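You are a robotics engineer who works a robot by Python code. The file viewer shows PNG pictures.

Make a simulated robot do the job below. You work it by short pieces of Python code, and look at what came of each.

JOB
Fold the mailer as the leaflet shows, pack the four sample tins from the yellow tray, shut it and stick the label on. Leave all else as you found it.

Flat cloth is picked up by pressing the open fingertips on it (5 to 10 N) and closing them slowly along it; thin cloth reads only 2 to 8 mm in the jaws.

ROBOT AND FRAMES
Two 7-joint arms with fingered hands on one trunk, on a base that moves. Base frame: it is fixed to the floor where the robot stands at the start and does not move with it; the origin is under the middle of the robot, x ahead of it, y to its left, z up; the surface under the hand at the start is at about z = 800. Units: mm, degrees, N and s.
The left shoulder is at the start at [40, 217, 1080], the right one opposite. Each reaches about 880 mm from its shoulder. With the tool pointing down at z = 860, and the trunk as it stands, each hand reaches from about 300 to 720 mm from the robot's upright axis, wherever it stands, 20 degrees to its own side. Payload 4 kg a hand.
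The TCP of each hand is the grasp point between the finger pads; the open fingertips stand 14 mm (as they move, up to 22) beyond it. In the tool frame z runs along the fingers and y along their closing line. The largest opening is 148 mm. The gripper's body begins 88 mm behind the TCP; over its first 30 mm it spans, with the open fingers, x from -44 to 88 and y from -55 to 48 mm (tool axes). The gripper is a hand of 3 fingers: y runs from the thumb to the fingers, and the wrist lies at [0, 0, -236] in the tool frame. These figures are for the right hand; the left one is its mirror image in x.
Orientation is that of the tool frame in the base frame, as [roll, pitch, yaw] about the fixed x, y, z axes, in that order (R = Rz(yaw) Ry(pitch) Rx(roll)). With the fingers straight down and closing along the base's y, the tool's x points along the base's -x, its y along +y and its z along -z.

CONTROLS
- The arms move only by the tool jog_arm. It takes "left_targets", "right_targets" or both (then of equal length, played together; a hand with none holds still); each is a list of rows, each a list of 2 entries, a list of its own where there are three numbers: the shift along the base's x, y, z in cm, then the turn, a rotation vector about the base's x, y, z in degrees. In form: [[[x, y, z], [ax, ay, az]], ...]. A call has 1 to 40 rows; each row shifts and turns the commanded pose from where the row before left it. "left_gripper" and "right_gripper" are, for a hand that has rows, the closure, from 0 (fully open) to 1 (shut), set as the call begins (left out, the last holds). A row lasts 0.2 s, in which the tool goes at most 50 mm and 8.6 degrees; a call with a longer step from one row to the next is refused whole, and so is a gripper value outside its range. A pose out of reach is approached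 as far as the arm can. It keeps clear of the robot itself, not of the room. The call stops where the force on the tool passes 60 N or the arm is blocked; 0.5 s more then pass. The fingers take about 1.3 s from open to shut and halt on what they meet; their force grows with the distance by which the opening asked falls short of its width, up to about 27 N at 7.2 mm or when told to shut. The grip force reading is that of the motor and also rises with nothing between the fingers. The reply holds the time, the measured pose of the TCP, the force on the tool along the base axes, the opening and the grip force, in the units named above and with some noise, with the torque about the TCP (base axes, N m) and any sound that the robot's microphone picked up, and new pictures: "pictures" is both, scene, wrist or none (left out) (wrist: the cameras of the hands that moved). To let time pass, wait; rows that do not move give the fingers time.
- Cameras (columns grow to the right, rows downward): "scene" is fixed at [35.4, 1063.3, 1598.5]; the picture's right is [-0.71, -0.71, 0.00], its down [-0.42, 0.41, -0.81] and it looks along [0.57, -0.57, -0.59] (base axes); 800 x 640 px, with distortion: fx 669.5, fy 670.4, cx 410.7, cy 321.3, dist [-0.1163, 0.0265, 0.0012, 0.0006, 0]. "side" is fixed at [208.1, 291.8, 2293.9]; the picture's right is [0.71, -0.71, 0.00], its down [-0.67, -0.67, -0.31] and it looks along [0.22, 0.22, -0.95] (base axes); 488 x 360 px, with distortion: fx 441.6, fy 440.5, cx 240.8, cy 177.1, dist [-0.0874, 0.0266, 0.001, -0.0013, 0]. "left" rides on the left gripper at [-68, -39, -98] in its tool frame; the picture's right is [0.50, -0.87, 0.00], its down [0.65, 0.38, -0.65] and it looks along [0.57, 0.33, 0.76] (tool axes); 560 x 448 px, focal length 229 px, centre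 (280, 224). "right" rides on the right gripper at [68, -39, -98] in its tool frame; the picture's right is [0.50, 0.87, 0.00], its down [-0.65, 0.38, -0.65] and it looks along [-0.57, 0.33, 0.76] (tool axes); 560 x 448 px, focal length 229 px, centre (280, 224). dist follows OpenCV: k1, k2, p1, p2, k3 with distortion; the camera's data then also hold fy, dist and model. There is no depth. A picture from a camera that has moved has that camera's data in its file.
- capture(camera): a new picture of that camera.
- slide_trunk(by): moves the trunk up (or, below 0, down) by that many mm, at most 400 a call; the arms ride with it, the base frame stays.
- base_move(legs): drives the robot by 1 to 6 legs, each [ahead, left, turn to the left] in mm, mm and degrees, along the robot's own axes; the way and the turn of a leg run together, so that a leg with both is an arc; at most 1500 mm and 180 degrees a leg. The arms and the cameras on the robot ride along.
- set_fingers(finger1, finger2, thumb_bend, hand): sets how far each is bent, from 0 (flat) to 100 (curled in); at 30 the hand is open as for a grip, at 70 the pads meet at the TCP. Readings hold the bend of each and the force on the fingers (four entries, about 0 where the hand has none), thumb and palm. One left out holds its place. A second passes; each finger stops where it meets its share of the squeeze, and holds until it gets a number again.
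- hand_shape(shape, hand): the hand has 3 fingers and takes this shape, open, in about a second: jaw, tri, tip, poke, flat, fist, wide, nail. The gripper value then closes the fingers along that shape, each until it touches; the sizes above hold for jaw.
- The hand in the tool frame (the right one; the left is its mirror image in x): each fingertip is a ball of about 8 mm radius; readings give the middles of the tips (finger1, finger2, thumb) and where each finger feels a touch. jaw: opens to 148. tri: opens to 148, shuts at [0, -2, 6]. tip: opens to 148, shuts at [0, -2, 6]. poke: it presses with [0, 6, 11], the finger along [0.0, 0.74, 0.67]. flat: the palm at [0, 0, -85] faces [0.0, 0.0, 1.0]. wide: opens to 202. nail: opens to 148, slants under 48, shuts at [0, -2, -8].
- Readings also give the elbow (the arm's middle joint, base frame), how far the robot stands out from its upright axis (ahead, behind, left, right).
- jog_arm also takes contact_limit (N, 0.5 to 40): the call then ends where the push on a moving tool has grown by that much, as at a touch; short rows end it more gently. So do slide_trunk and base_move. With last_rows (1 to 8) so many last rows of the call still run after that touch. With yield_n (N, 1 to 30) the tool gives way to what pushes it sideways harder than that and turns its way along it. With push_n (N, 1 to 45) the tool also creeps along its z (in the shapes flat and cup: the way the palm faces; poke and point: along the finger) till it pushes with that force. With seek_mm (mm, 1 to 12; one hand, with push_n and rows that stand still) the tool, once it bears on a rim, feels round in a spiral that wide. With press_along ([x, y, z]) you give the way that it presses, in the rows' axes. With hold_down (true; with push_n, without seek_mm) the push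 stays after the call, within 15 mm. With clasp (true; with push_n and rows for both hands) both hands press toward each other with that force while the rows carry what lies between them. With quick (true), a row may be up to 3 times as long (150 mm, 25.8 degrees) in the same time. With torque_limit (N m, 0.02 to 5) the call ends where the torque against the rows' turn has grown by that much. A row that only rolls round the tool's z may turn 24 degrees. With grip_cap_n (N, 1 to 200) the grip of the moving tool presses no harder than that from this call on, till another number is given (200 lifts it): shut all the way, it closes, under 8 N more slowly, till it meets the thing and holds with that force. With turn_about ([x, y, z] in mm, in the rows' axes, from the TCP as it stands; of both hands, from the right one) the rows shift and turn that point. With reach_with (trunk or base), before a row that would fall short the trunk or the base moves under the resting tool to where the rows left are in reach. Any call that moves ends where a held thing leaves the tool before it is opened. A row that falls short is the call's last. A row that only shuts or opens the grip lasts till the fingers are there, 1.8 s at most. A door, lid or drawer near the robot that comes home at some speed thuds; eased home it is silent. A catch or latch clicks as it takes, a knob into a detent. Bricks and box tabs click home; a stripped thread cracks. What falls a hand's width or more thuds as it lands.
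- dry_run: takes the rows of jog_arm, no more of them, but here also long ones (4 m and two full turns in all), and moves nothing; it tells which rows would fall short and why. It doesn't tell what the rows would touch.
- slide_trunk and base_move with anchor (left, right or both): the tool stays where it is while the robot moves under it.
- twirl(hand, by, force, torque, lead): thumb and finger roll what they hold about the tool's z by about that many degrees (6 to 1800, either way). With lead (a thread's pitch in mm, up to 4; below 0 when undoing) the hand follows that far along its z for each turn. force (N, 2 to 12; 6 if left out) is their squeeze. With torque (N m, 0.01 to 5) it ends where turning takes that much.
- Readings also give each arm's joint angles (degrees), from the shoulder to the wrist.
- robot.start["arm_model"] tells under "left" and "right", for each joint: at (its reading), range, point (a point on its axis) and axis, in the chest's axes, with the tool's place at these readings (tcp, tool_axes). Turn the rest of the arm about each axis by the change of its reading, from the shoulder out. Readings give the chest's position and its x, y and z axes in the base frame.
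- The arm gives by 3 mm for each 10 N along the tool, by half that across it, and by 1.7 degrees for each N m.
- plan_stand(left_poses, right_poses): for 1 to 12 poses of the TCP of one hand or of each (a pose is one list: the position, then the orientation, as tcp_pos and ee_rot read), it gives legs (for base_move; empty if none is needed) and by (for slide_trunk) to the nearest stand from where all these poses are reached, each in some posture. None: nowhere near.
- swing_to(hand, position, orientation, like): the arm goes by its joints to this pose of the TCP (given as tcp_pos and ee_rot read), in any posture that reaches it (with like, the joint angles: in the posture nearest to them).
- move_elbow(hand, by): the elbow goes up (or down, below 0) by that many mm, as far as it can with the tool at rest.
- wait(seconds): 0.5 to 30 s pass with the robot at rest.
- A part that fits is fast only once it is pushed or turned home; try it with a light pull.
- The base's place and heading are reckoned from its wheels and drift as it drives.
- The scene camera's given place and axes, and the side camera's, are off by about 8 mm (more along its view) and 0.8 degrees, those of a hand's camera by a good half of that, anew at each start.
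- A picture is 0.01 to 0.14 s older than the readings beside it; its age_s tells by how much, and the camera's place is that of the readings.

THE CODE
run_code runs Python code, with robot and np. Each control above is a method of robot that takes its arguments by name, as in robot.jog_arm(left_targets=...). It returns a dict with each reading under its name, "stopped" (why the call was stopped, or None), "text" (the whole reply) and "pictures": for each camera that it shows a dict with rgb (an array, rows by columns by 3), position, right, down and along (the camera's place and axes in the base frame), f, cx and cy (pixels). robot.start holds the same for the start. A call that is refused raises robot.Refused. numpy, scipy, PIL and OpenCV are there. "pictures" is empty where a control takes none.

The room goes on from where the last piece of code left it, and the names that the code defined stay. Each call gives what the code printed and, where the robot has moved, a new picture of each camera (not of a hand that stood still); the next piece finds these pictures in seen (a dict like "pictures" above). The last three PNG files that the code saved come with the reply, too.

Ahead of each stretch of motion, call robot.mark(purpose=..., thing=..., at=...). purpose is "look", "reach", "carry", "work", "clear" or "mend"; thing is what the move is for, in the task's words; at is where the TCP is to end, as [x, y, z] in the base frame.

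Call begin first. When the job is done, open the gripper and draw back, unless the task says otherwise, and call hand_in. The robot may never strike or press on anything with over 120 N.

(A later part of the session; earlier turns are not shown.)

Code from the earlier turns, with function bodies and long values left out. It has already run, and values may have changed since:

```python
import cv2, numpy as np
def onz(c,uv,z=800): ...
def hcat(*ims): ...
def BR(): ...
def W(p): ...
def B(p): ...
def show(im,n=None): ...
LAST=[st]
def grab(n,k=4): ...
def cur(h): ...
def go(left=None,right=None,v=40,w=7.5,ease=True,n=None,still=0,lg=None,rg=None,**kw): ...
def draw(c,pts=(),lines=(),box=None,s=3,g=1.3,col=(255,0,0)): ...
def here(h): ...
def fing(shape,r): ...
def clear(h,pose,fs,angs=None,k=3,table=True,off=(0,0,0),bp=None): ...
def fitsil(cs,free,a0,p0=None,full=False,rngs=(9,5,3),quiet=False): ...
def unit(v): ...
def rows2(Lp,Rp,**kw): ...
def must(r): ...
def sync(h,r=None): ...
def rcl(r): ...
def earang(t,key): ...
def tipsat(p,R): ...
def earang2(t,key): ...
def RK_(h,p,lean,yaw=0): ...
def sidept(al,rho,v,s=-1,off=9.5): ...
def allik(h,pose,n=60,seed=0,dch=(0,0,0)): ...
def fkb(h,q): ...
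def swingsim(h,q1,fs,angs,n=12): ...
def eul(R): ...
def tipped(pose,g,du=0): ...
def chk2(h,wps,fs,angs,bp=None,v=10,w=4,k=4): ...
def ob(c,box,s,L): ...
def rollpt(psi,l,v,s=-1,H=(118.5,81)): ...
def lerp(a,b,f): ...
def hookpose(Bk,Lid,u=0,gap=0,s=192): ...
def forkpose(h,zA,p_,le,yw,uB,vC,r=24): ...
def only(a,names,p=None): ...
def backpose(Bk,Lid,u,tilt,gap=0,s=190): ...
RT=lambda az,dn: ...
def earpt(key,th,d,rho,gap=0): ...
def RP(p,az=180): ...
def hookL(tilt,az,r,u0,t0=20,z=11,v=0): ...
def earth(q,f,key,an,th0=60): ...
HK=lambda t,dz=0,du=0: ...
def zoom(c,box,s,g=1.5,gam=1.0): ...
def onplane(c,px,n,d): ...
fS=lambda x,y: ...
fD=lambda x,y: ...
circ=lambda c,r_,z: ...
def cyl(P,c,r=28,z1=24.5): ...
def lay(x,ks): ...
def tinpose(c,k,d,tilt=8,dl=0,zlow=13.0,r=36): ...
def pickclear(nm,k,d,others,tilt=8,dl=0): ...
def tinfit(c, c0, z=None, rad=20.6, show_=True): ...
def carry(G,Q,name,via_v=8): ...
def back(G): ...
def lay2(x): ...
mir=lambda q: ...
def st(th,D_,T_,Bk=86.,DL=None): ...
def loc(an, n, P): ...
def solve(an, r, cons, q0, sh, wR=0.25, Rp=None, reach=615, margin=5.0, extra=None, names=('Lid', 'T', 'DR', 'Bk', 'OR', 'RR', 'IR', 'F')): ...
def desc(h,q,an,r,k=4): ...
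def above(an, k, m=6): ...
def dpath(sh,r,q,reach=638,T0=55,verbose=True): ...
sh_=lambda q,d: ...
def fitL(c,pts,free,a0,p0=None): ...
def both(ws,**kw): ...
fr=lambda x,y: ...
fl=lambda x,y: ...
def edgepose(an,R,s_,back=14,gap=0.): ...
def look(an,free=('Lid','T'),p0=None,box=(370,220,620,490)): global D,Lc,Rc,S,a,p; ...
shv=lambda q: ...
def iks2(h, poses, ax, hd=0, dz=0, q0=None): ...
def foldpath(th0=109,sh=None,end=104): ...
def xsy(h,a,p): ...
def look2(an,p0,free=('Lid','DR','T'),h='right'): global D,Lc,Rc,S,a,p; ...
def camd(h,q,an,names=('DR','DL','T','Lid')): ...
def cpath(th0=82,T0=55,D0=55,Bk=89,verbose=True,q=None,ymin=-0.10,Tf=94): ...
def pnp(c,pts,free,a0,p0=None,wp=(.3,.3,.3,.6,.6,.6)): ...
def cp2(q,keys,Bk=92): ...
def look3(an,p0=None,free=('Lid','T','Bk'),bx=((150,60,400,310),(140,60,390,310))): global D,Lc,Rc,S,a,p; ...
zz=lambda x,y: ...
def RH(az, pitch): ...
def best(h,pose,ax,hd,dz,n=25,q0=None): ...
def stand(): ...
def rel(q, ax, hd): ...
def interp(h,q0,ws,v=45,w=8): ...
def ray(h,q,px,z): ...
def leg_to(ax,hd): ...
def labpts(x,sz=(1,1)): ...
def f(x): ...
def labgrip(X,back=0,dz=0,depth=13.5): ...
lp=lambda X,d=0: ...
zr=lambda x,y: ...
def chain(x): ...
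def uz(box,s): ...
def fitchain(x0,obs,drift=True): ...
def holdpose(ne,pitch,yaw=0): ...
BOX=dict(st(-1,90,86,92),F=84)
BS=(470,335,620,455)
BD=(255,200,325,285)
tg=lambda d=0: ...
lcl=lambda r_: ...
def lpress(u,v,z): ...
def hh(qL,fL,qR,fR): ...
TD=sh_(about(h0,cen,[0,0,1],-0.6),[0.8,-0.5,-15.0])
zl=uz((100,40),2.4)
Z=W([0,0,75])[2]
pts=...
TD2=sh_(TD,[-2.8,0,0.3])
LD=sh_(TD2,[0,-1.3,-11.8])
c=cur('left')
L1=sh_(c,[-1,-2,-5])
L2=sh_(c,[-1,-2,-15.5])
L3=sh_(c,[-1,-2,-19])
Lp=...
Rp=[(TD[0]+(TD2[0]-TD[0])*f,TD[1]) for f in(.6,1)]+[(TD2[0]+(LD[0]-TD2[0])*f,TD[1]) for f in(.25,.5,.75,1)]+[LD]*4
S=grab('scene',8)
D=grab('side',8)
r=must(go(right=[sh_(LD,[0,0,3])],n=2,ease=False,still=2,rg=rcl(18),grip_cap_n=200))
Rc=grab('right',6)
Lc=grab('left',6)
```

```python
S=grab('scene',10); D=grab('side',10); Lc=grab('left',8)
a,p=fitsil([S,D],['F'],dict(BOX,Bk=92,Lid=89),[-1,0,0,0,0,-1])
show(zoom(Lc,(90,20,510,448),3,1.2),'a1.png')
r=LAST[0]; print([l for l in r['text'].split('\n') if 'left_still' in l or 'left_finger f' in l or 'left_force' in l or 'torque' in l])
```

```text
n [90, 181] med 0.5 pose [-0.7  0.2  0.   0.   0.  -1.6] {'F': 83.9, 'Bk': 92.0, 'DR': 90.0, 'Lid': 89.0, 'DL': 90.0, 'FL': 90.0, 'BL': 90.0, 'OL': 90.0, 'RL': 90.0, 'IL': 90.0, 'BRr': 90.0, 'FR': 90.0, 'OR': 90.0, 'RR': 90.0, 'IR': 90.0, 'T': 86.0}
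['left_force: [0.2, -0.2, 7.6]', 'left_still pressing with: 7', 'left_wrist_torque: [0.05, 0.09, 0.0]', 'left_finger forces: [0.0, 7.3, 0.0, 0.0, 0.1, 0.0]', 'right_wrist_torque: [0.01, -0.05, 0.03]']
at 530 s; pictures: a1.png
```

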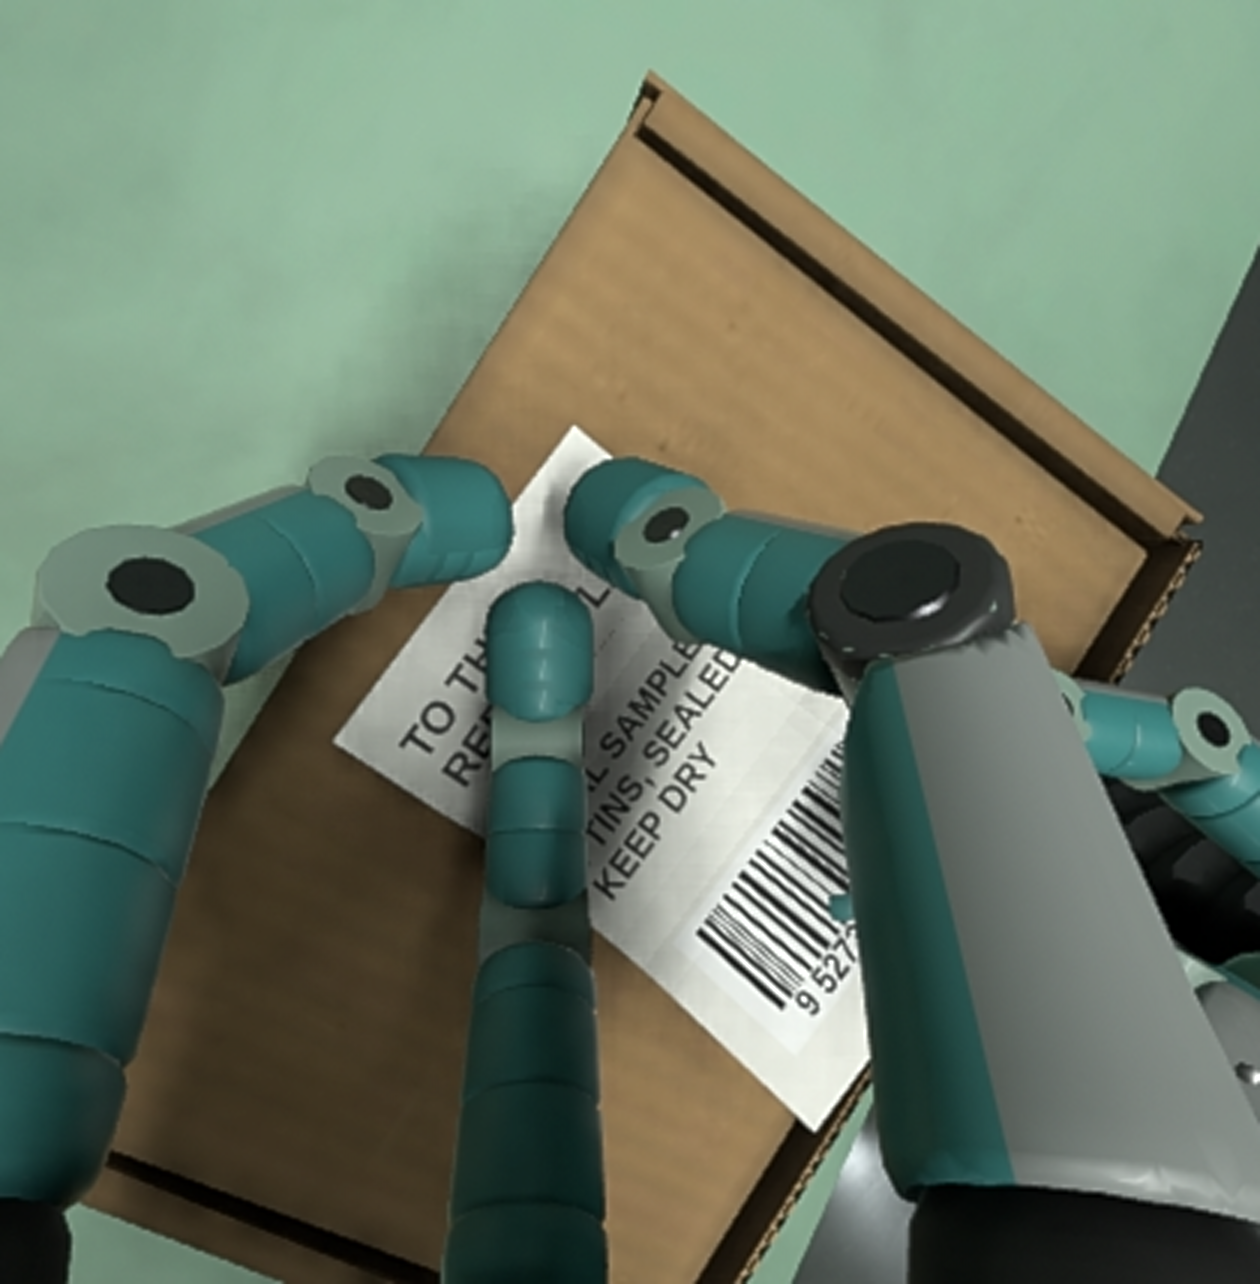

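```python
def labcheck(c,z,FL,FR,b1,b2,lidBR):
    g=lambda v:B(onz(c,z(*v),Z))[:2]; FL,FR,b1,b2,BR_=map(g,(FL,FR,b1,b2,lidBR)); e=unit(b2-b1); n=np.array([-e[1],e[0]]); d=FR-FL; m=(FL+FR)/2
    print('box yaw',np.degrees(np.arctan2(e[1],e[0])).round(1),'label-box',(np.degrees(np.arctan2(d[1],d[0])-np.arctan2(e[1],e[0]))).round(1),'gap to back edge',[round(float((b1-x)@n),1) for x in(FL,FR)],'far-edge centre u',round(111.5+float((m-BR_)@e),1),'width',np.linalg.norm(d).round(1))
labcheck(Lc,uz((90,20),3),(332,742),(575,424),(212,787),(426,445),(637,133))
show(hcat(zoom(S,BS,6,1.3),zoom(D,BD,720/85,1.0)),'a1.png')
```

```text
box yaw -1.2 label-box -5.3 gap to back edge [14.6, 21.9] far-edge centre u 19.5 width 78.4
at 530 s; pictures: a1.png
```

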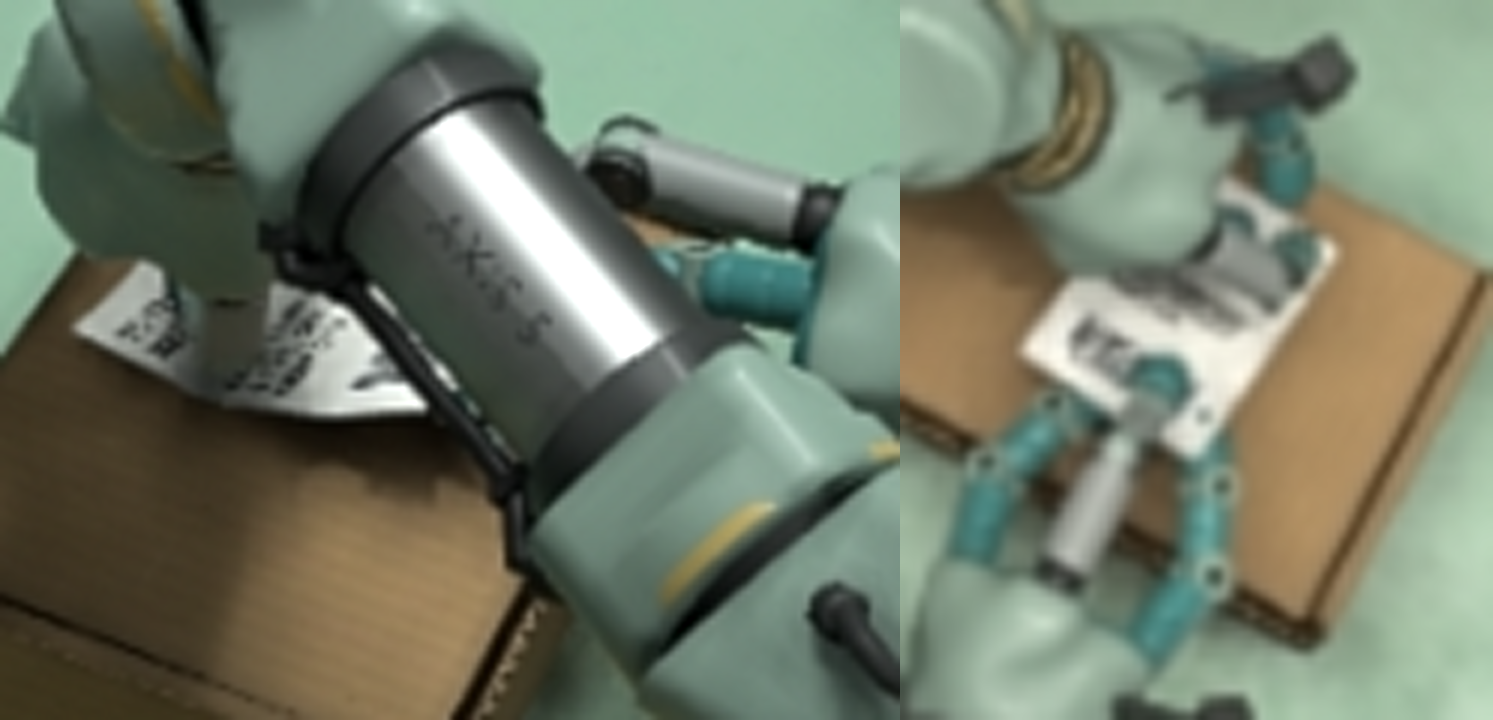

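```python
robot.mark(purpose='mend',thing='label (turned 5 degrees as the fingers opened; square it)',at=W(cur('right')[0]+[7.5,0,1]).round().tolist())
r=go(right=[sh_(cur('right'),[7.5,0,1])],n=6,ease=False,still=3,contact_limit=6); print([l for l in r['text'].split('\n') if 'left_still' in l or 'left_finger f' in l or 'left_force' in l or 'torque' in l])
Lc=grab('left',8); Rc=grab('right',6); show(hcat(zoom(Lc,(90,20,510,448),2.4,1.2),zoom(Rc,(170,60,420,330),428*2.4/270,1.2)),'a1.png')
```

```text
t 531.5 stopped None []
  right tcp [ 30.2 -41.  104.1] F [-0.03 -0.07  0.36] mean w 20.7 jaw ff [0.0, 0.0, 0.0, 0.1, 0.0, 0.0] 
     tips [[46.7, -37.2, 95.0], [14.3, -37.0, 93.1], [29.2, -31.6, 120.6]] q [66, 20, -101, 110, 23, -113, -46] el [ 305. -279.  219.] touch None
['left_force: [1.2, 0.3, 7.4]', 'left_still pressing with: 7', 'left_wrist_torque: [0.08, 0.01, -0.02]', 'left_finger forces: [0.1, 7.2, 0.1, 0.0, 0.0, 0.0]', 'right_wrist_torque: [-0.01, 0.04, -0.02]']
at 532 s; pictures: scene, right, side, a1.png
```

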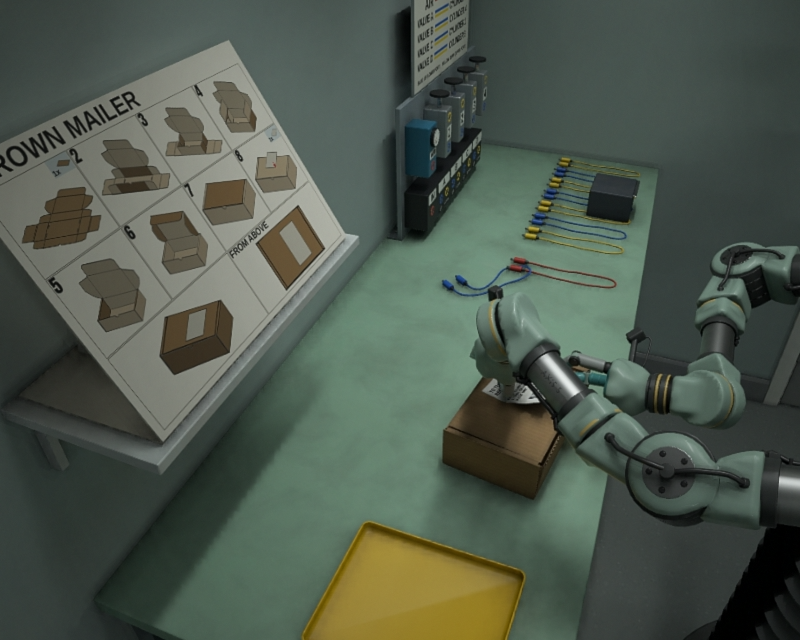

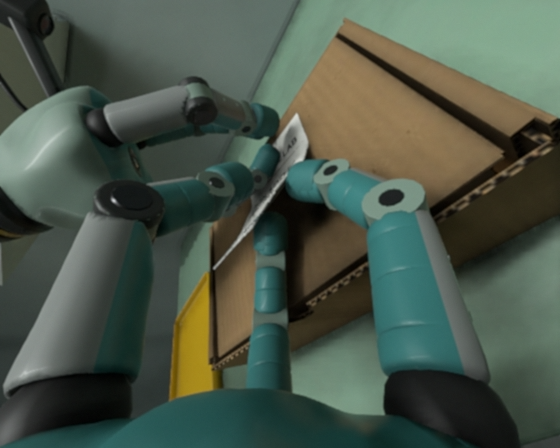

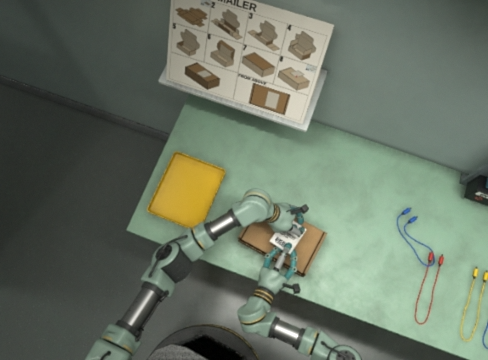

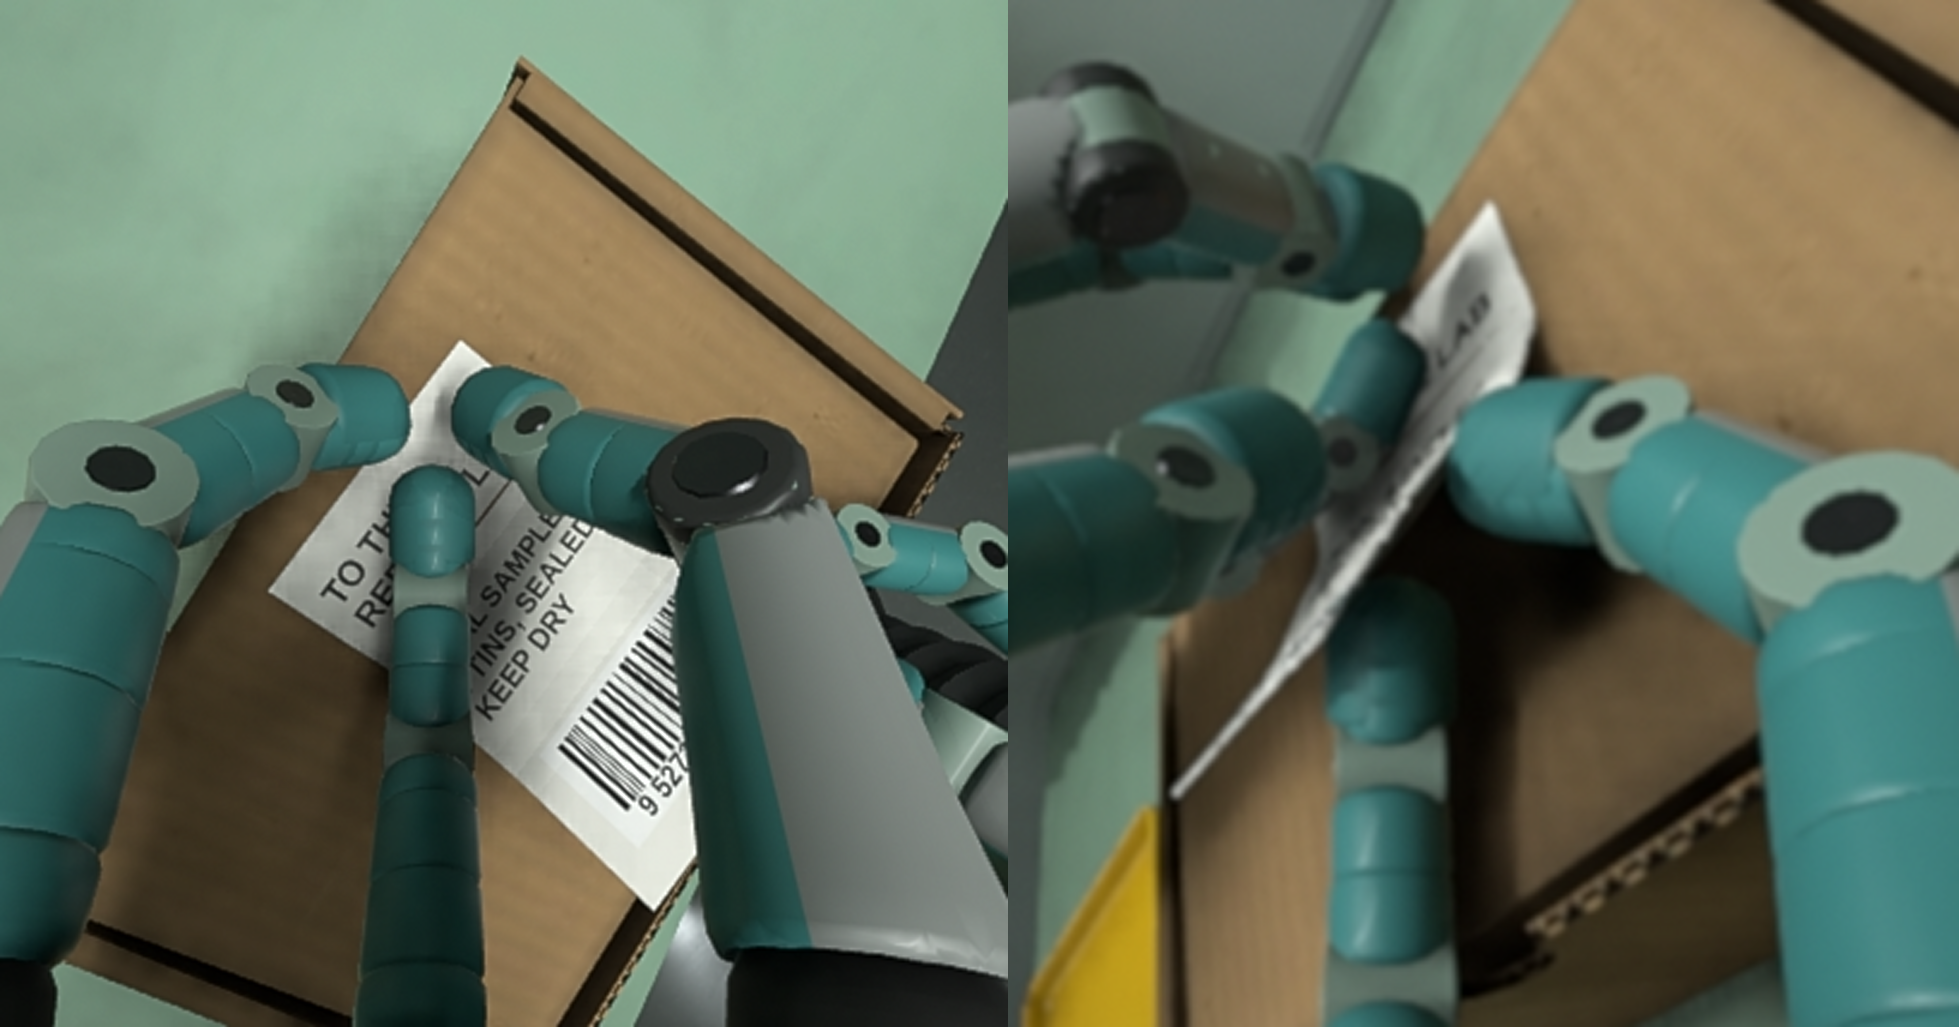

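```python
Lc0,Rc0=Lc,Rc
sync('left'); print(cur('left')[0],B(LAST[0]['left_tcp_pos']))
robot.mark(purpose='mend',thing='label (ease off to see whether it has stuck)',at=W(cur('left')[0]+[0,0,9]).round().tolist())
r=go(left=[sh_(cur('left'),[0,0,9])],n=3,ease=False,still=2)
Lc=grab('left',8); Rc=grab('right',8); S=grab('scene',10)
show(hcat(zoom(Rc0,(220,90,340,230),6,1.3),zoom(Rc,(220,90,340,230),6,1.3)),'a1.png'); show(hcat(zoom(Lc,(90,20,510,448),2.2,1.2),zoom(S,(475,365,560,420),9,1.4)),'a2.png')
```

```text
[26.59 45.16 94.18] [26.13 45.17 95.98]
t 533.1 stopped None []
  left tcp [26.  46.1 99.7] F [0.3  0.36 0.82] mean w 12.8 wide ff [0.1, 0.1, 0.1, 0.1, 0.1, 0.0] 
     tips [[27.6, 60.9, 98.2], [18.0, 39.8, 84.0], [40.4, 41.1, 100.6]] q [70, 5, -52, 50, 98, -86, 120] el [-235. -251.  258.] touch None
at 533 s; pictures: scene, left, side, a1.png, a2.png
```

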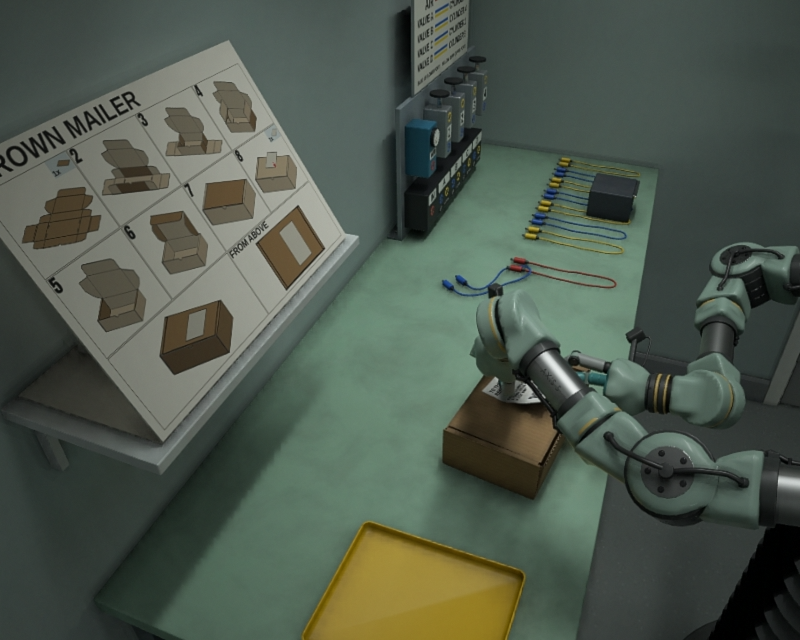

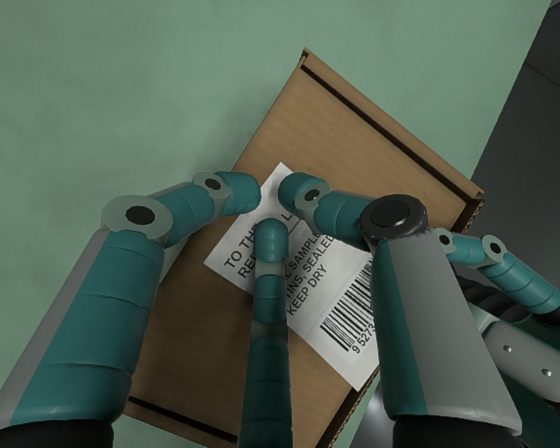

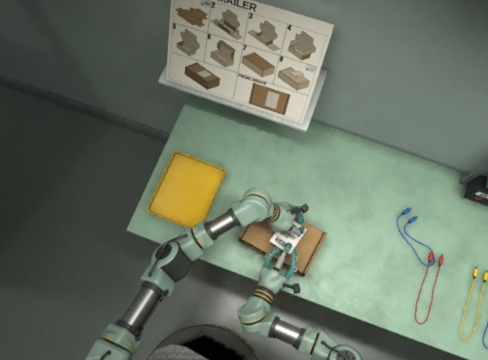

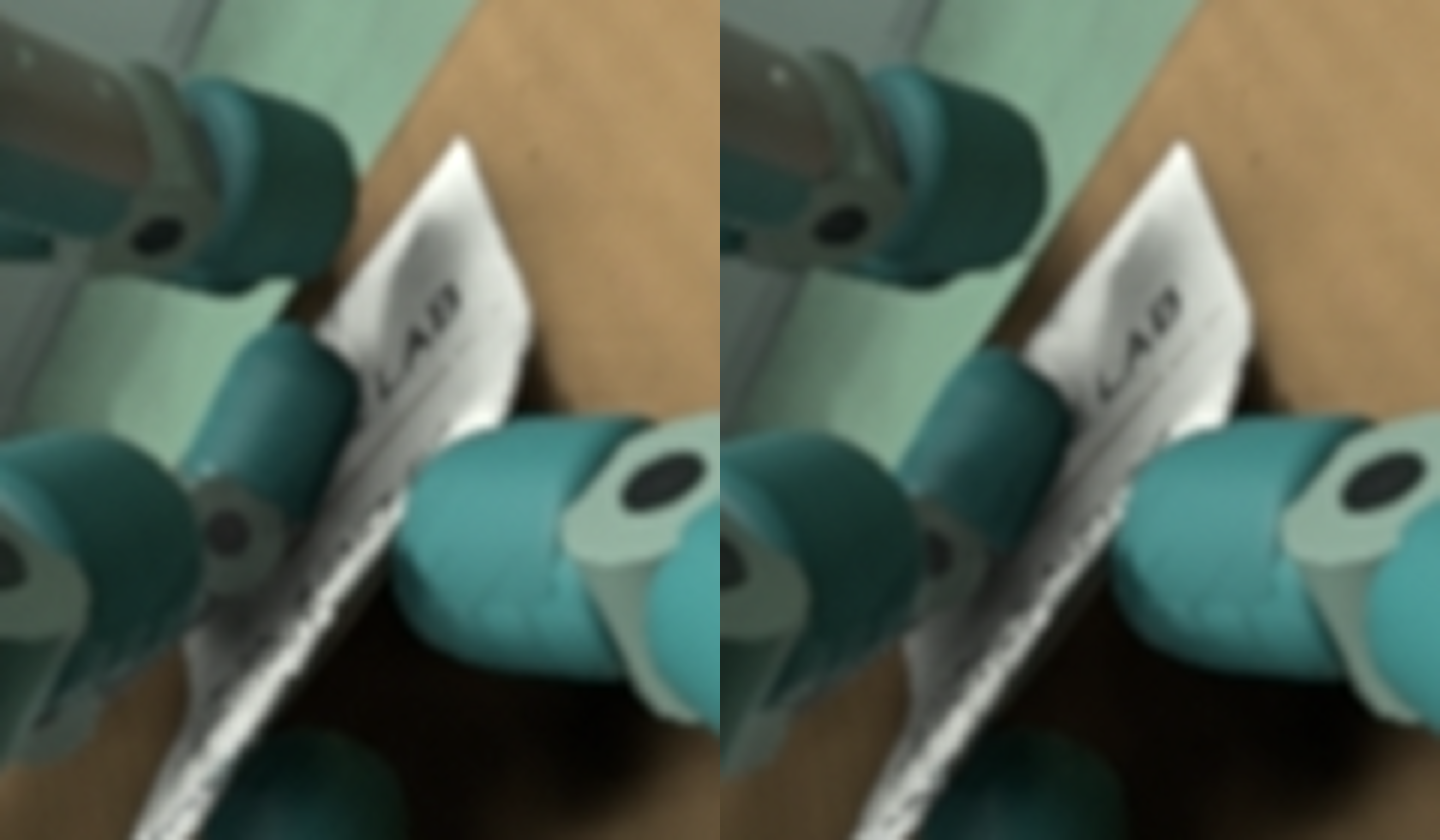

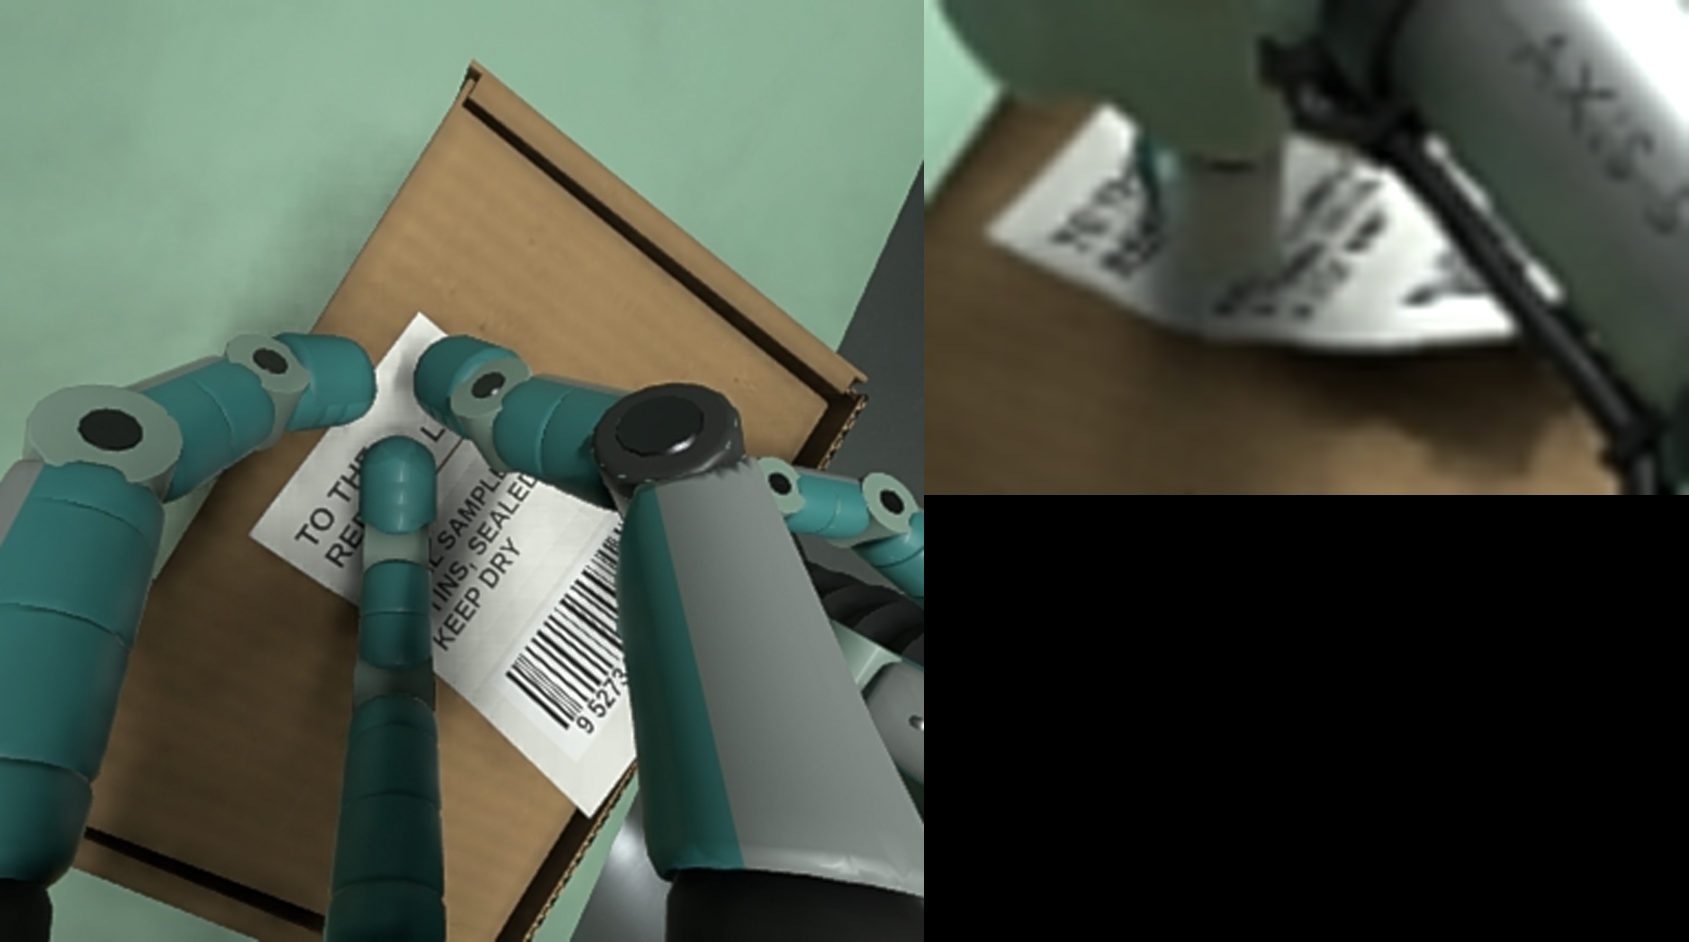

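```python
cs=grab('scene',6); cd=grab('side',6); cl=grab('left',3); cr=grab('right',3)
show(hcat([draw(cs,[],tg(),BS,6),draw(cd,[],tg(),BD,8)]) if False else draw(cs,[],tg(),BS,7),'a1.png')
show(draw(cd,[],tg(),BD,11),'a2.png')
show(np.hstack([zoom(cl,(0,0,560,448),1.6,1.2),zoom(cr,(0,0,560,448),1.6,1.2)]),'a3.png')
r=LAST[0]
print(cur('left'),cur('right')); print(B(r['left_tcp_pos']),B(r['right_tcp_pos']),r['left_force'],r['right_force'])
print(W(np.zeros(3)),BR())
```

```text
(array([ 26.59,  45.16, 103.18]), array([[-0.31, -0.77,  0.56],
       [-0.85,  0.49,  0.2 ],
       [-0.43, -0.41, -0.8 ]])) (array([ 30.68, -41.75, 103.49]), array([[ 1.  ,  0.06, -0.  ],
       [ 0.02, -0.23,  0.97],
       [ 0.06, -0.97, -0.23]]))
[25.99 46.06 99.68] [ 30.27 -40.51 104.28] [-0.7, -1.0, 0.3] [0.6, -0.5, 0.0]
[464.53 390.22 802.02] [[ 0.3   0.95  0.  ]
 [-0.95  0.3   0.  ]
 [ 0.    0.    1.  ]]
at 533 s; pictures: a1.png, a2.png, a3.png
```

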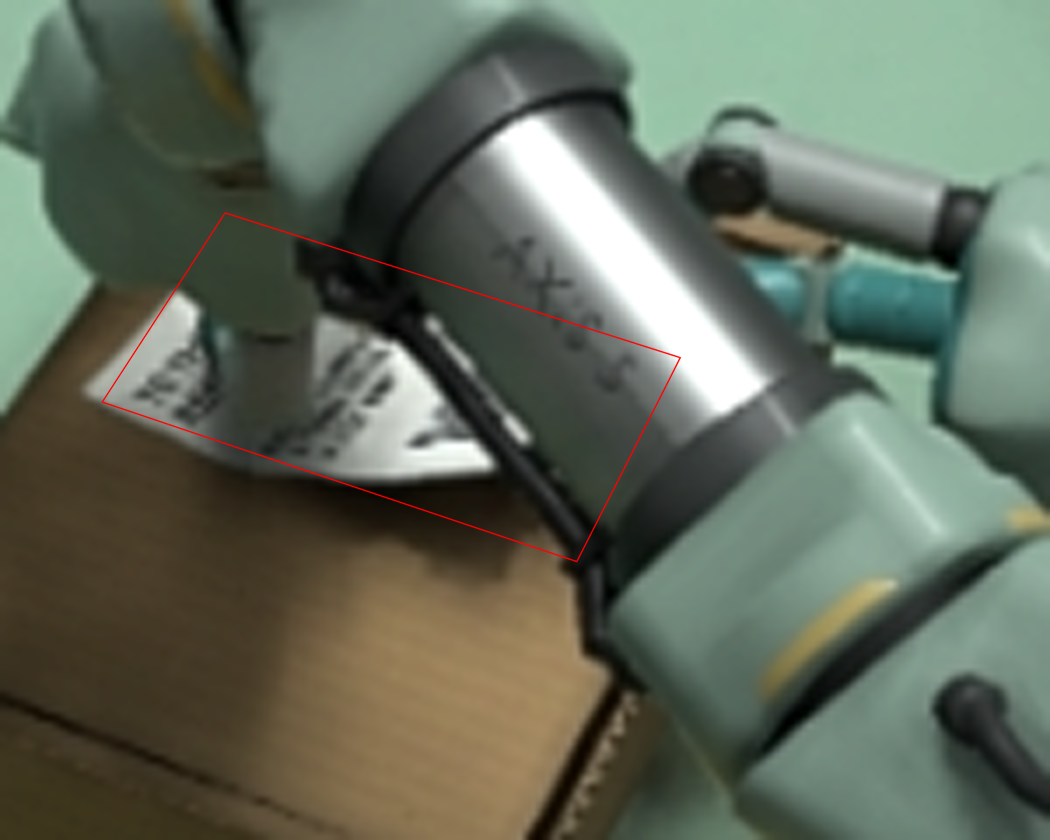

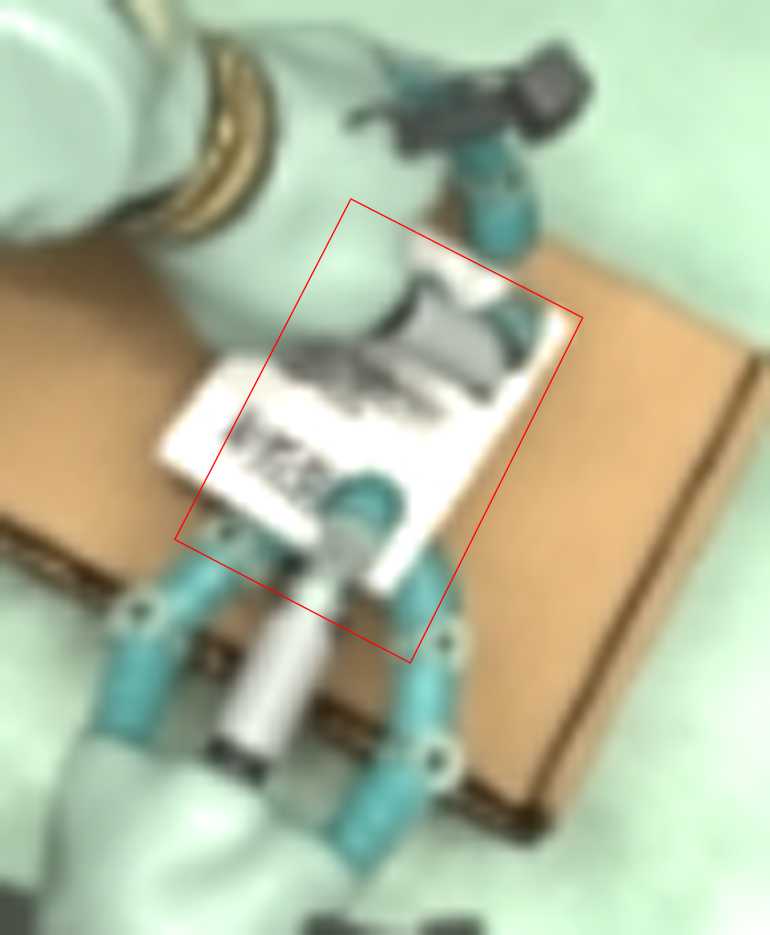

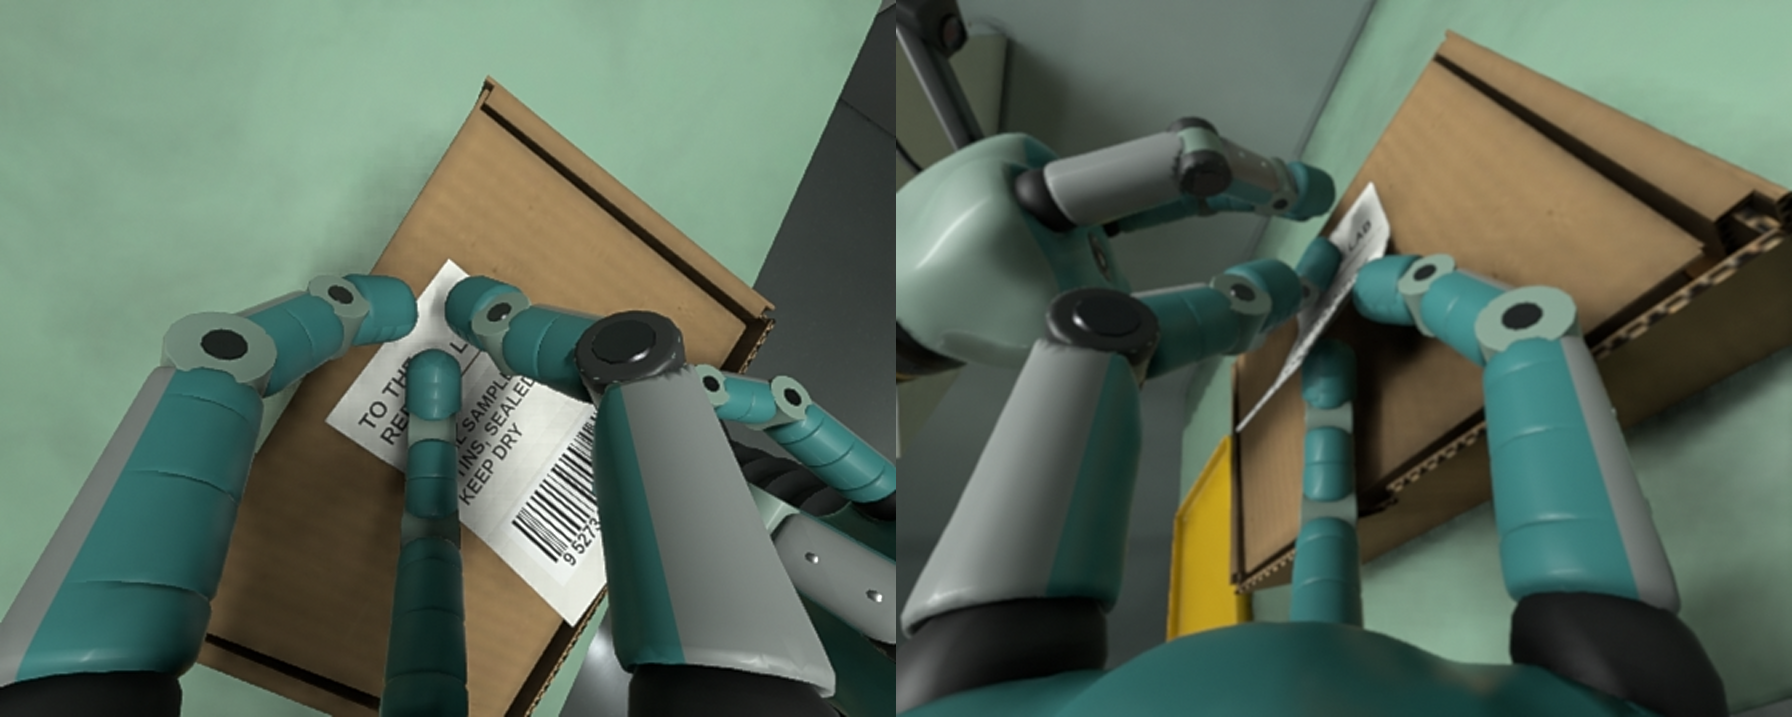

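```python
cl0,cr0,cs0,cd0=cl,cr,cs,cd
sync('left'); q=cur('left'); print(q[0])
tq=(q[0]+np.array([0,0,9.]),q[1])
robot.mark(purpose='clear',thing='label',at=W(tq[0]).tolist())
must(go(left=[tq],v=8,still=1))
cs=grab('scene',6); cd=grab('side',6); cl=grab('left',3); cr=grab('right',3)
show(np.hstack([zoom(cs0,(470,355,560,420),7,1.3),zoom(cs,(470,355,560,420),7,1.3)]),'a1.png')
show(np.hstack([zoom(cr0,(200,90,360,290),4.5,1.4),zoom(cr,(200,90,360,290),4.5,1.4)]),'a2.png')
show(np.hstack([zoom(cl0,(180,140,400,410),3.5,1.2),zoom(cl,(180,140,400,410),3.5,1.2)]),'a3.png')
```

```text
[25.99 46.06 99.68]
t 534.2 stopped None []
  left tcp [ 25.2  44.6 109.4] F [ 0.   -0.32  0.  ]  w 12.1 wide ff [0.1, 0.0, 0.0, 0.0, 0.1, 0.1] 
     tips [[26.9, 59.5, 107.9], [18.6, 37.4, 95.8], [39.6, 39.7, 110.3]] q [71, 5, -52, 50, 98, -86, 122] el [-240. -250.  263.] touch None
at 534 s; pictures: scene, left, side, a1.png, a2.png, a3.png
```

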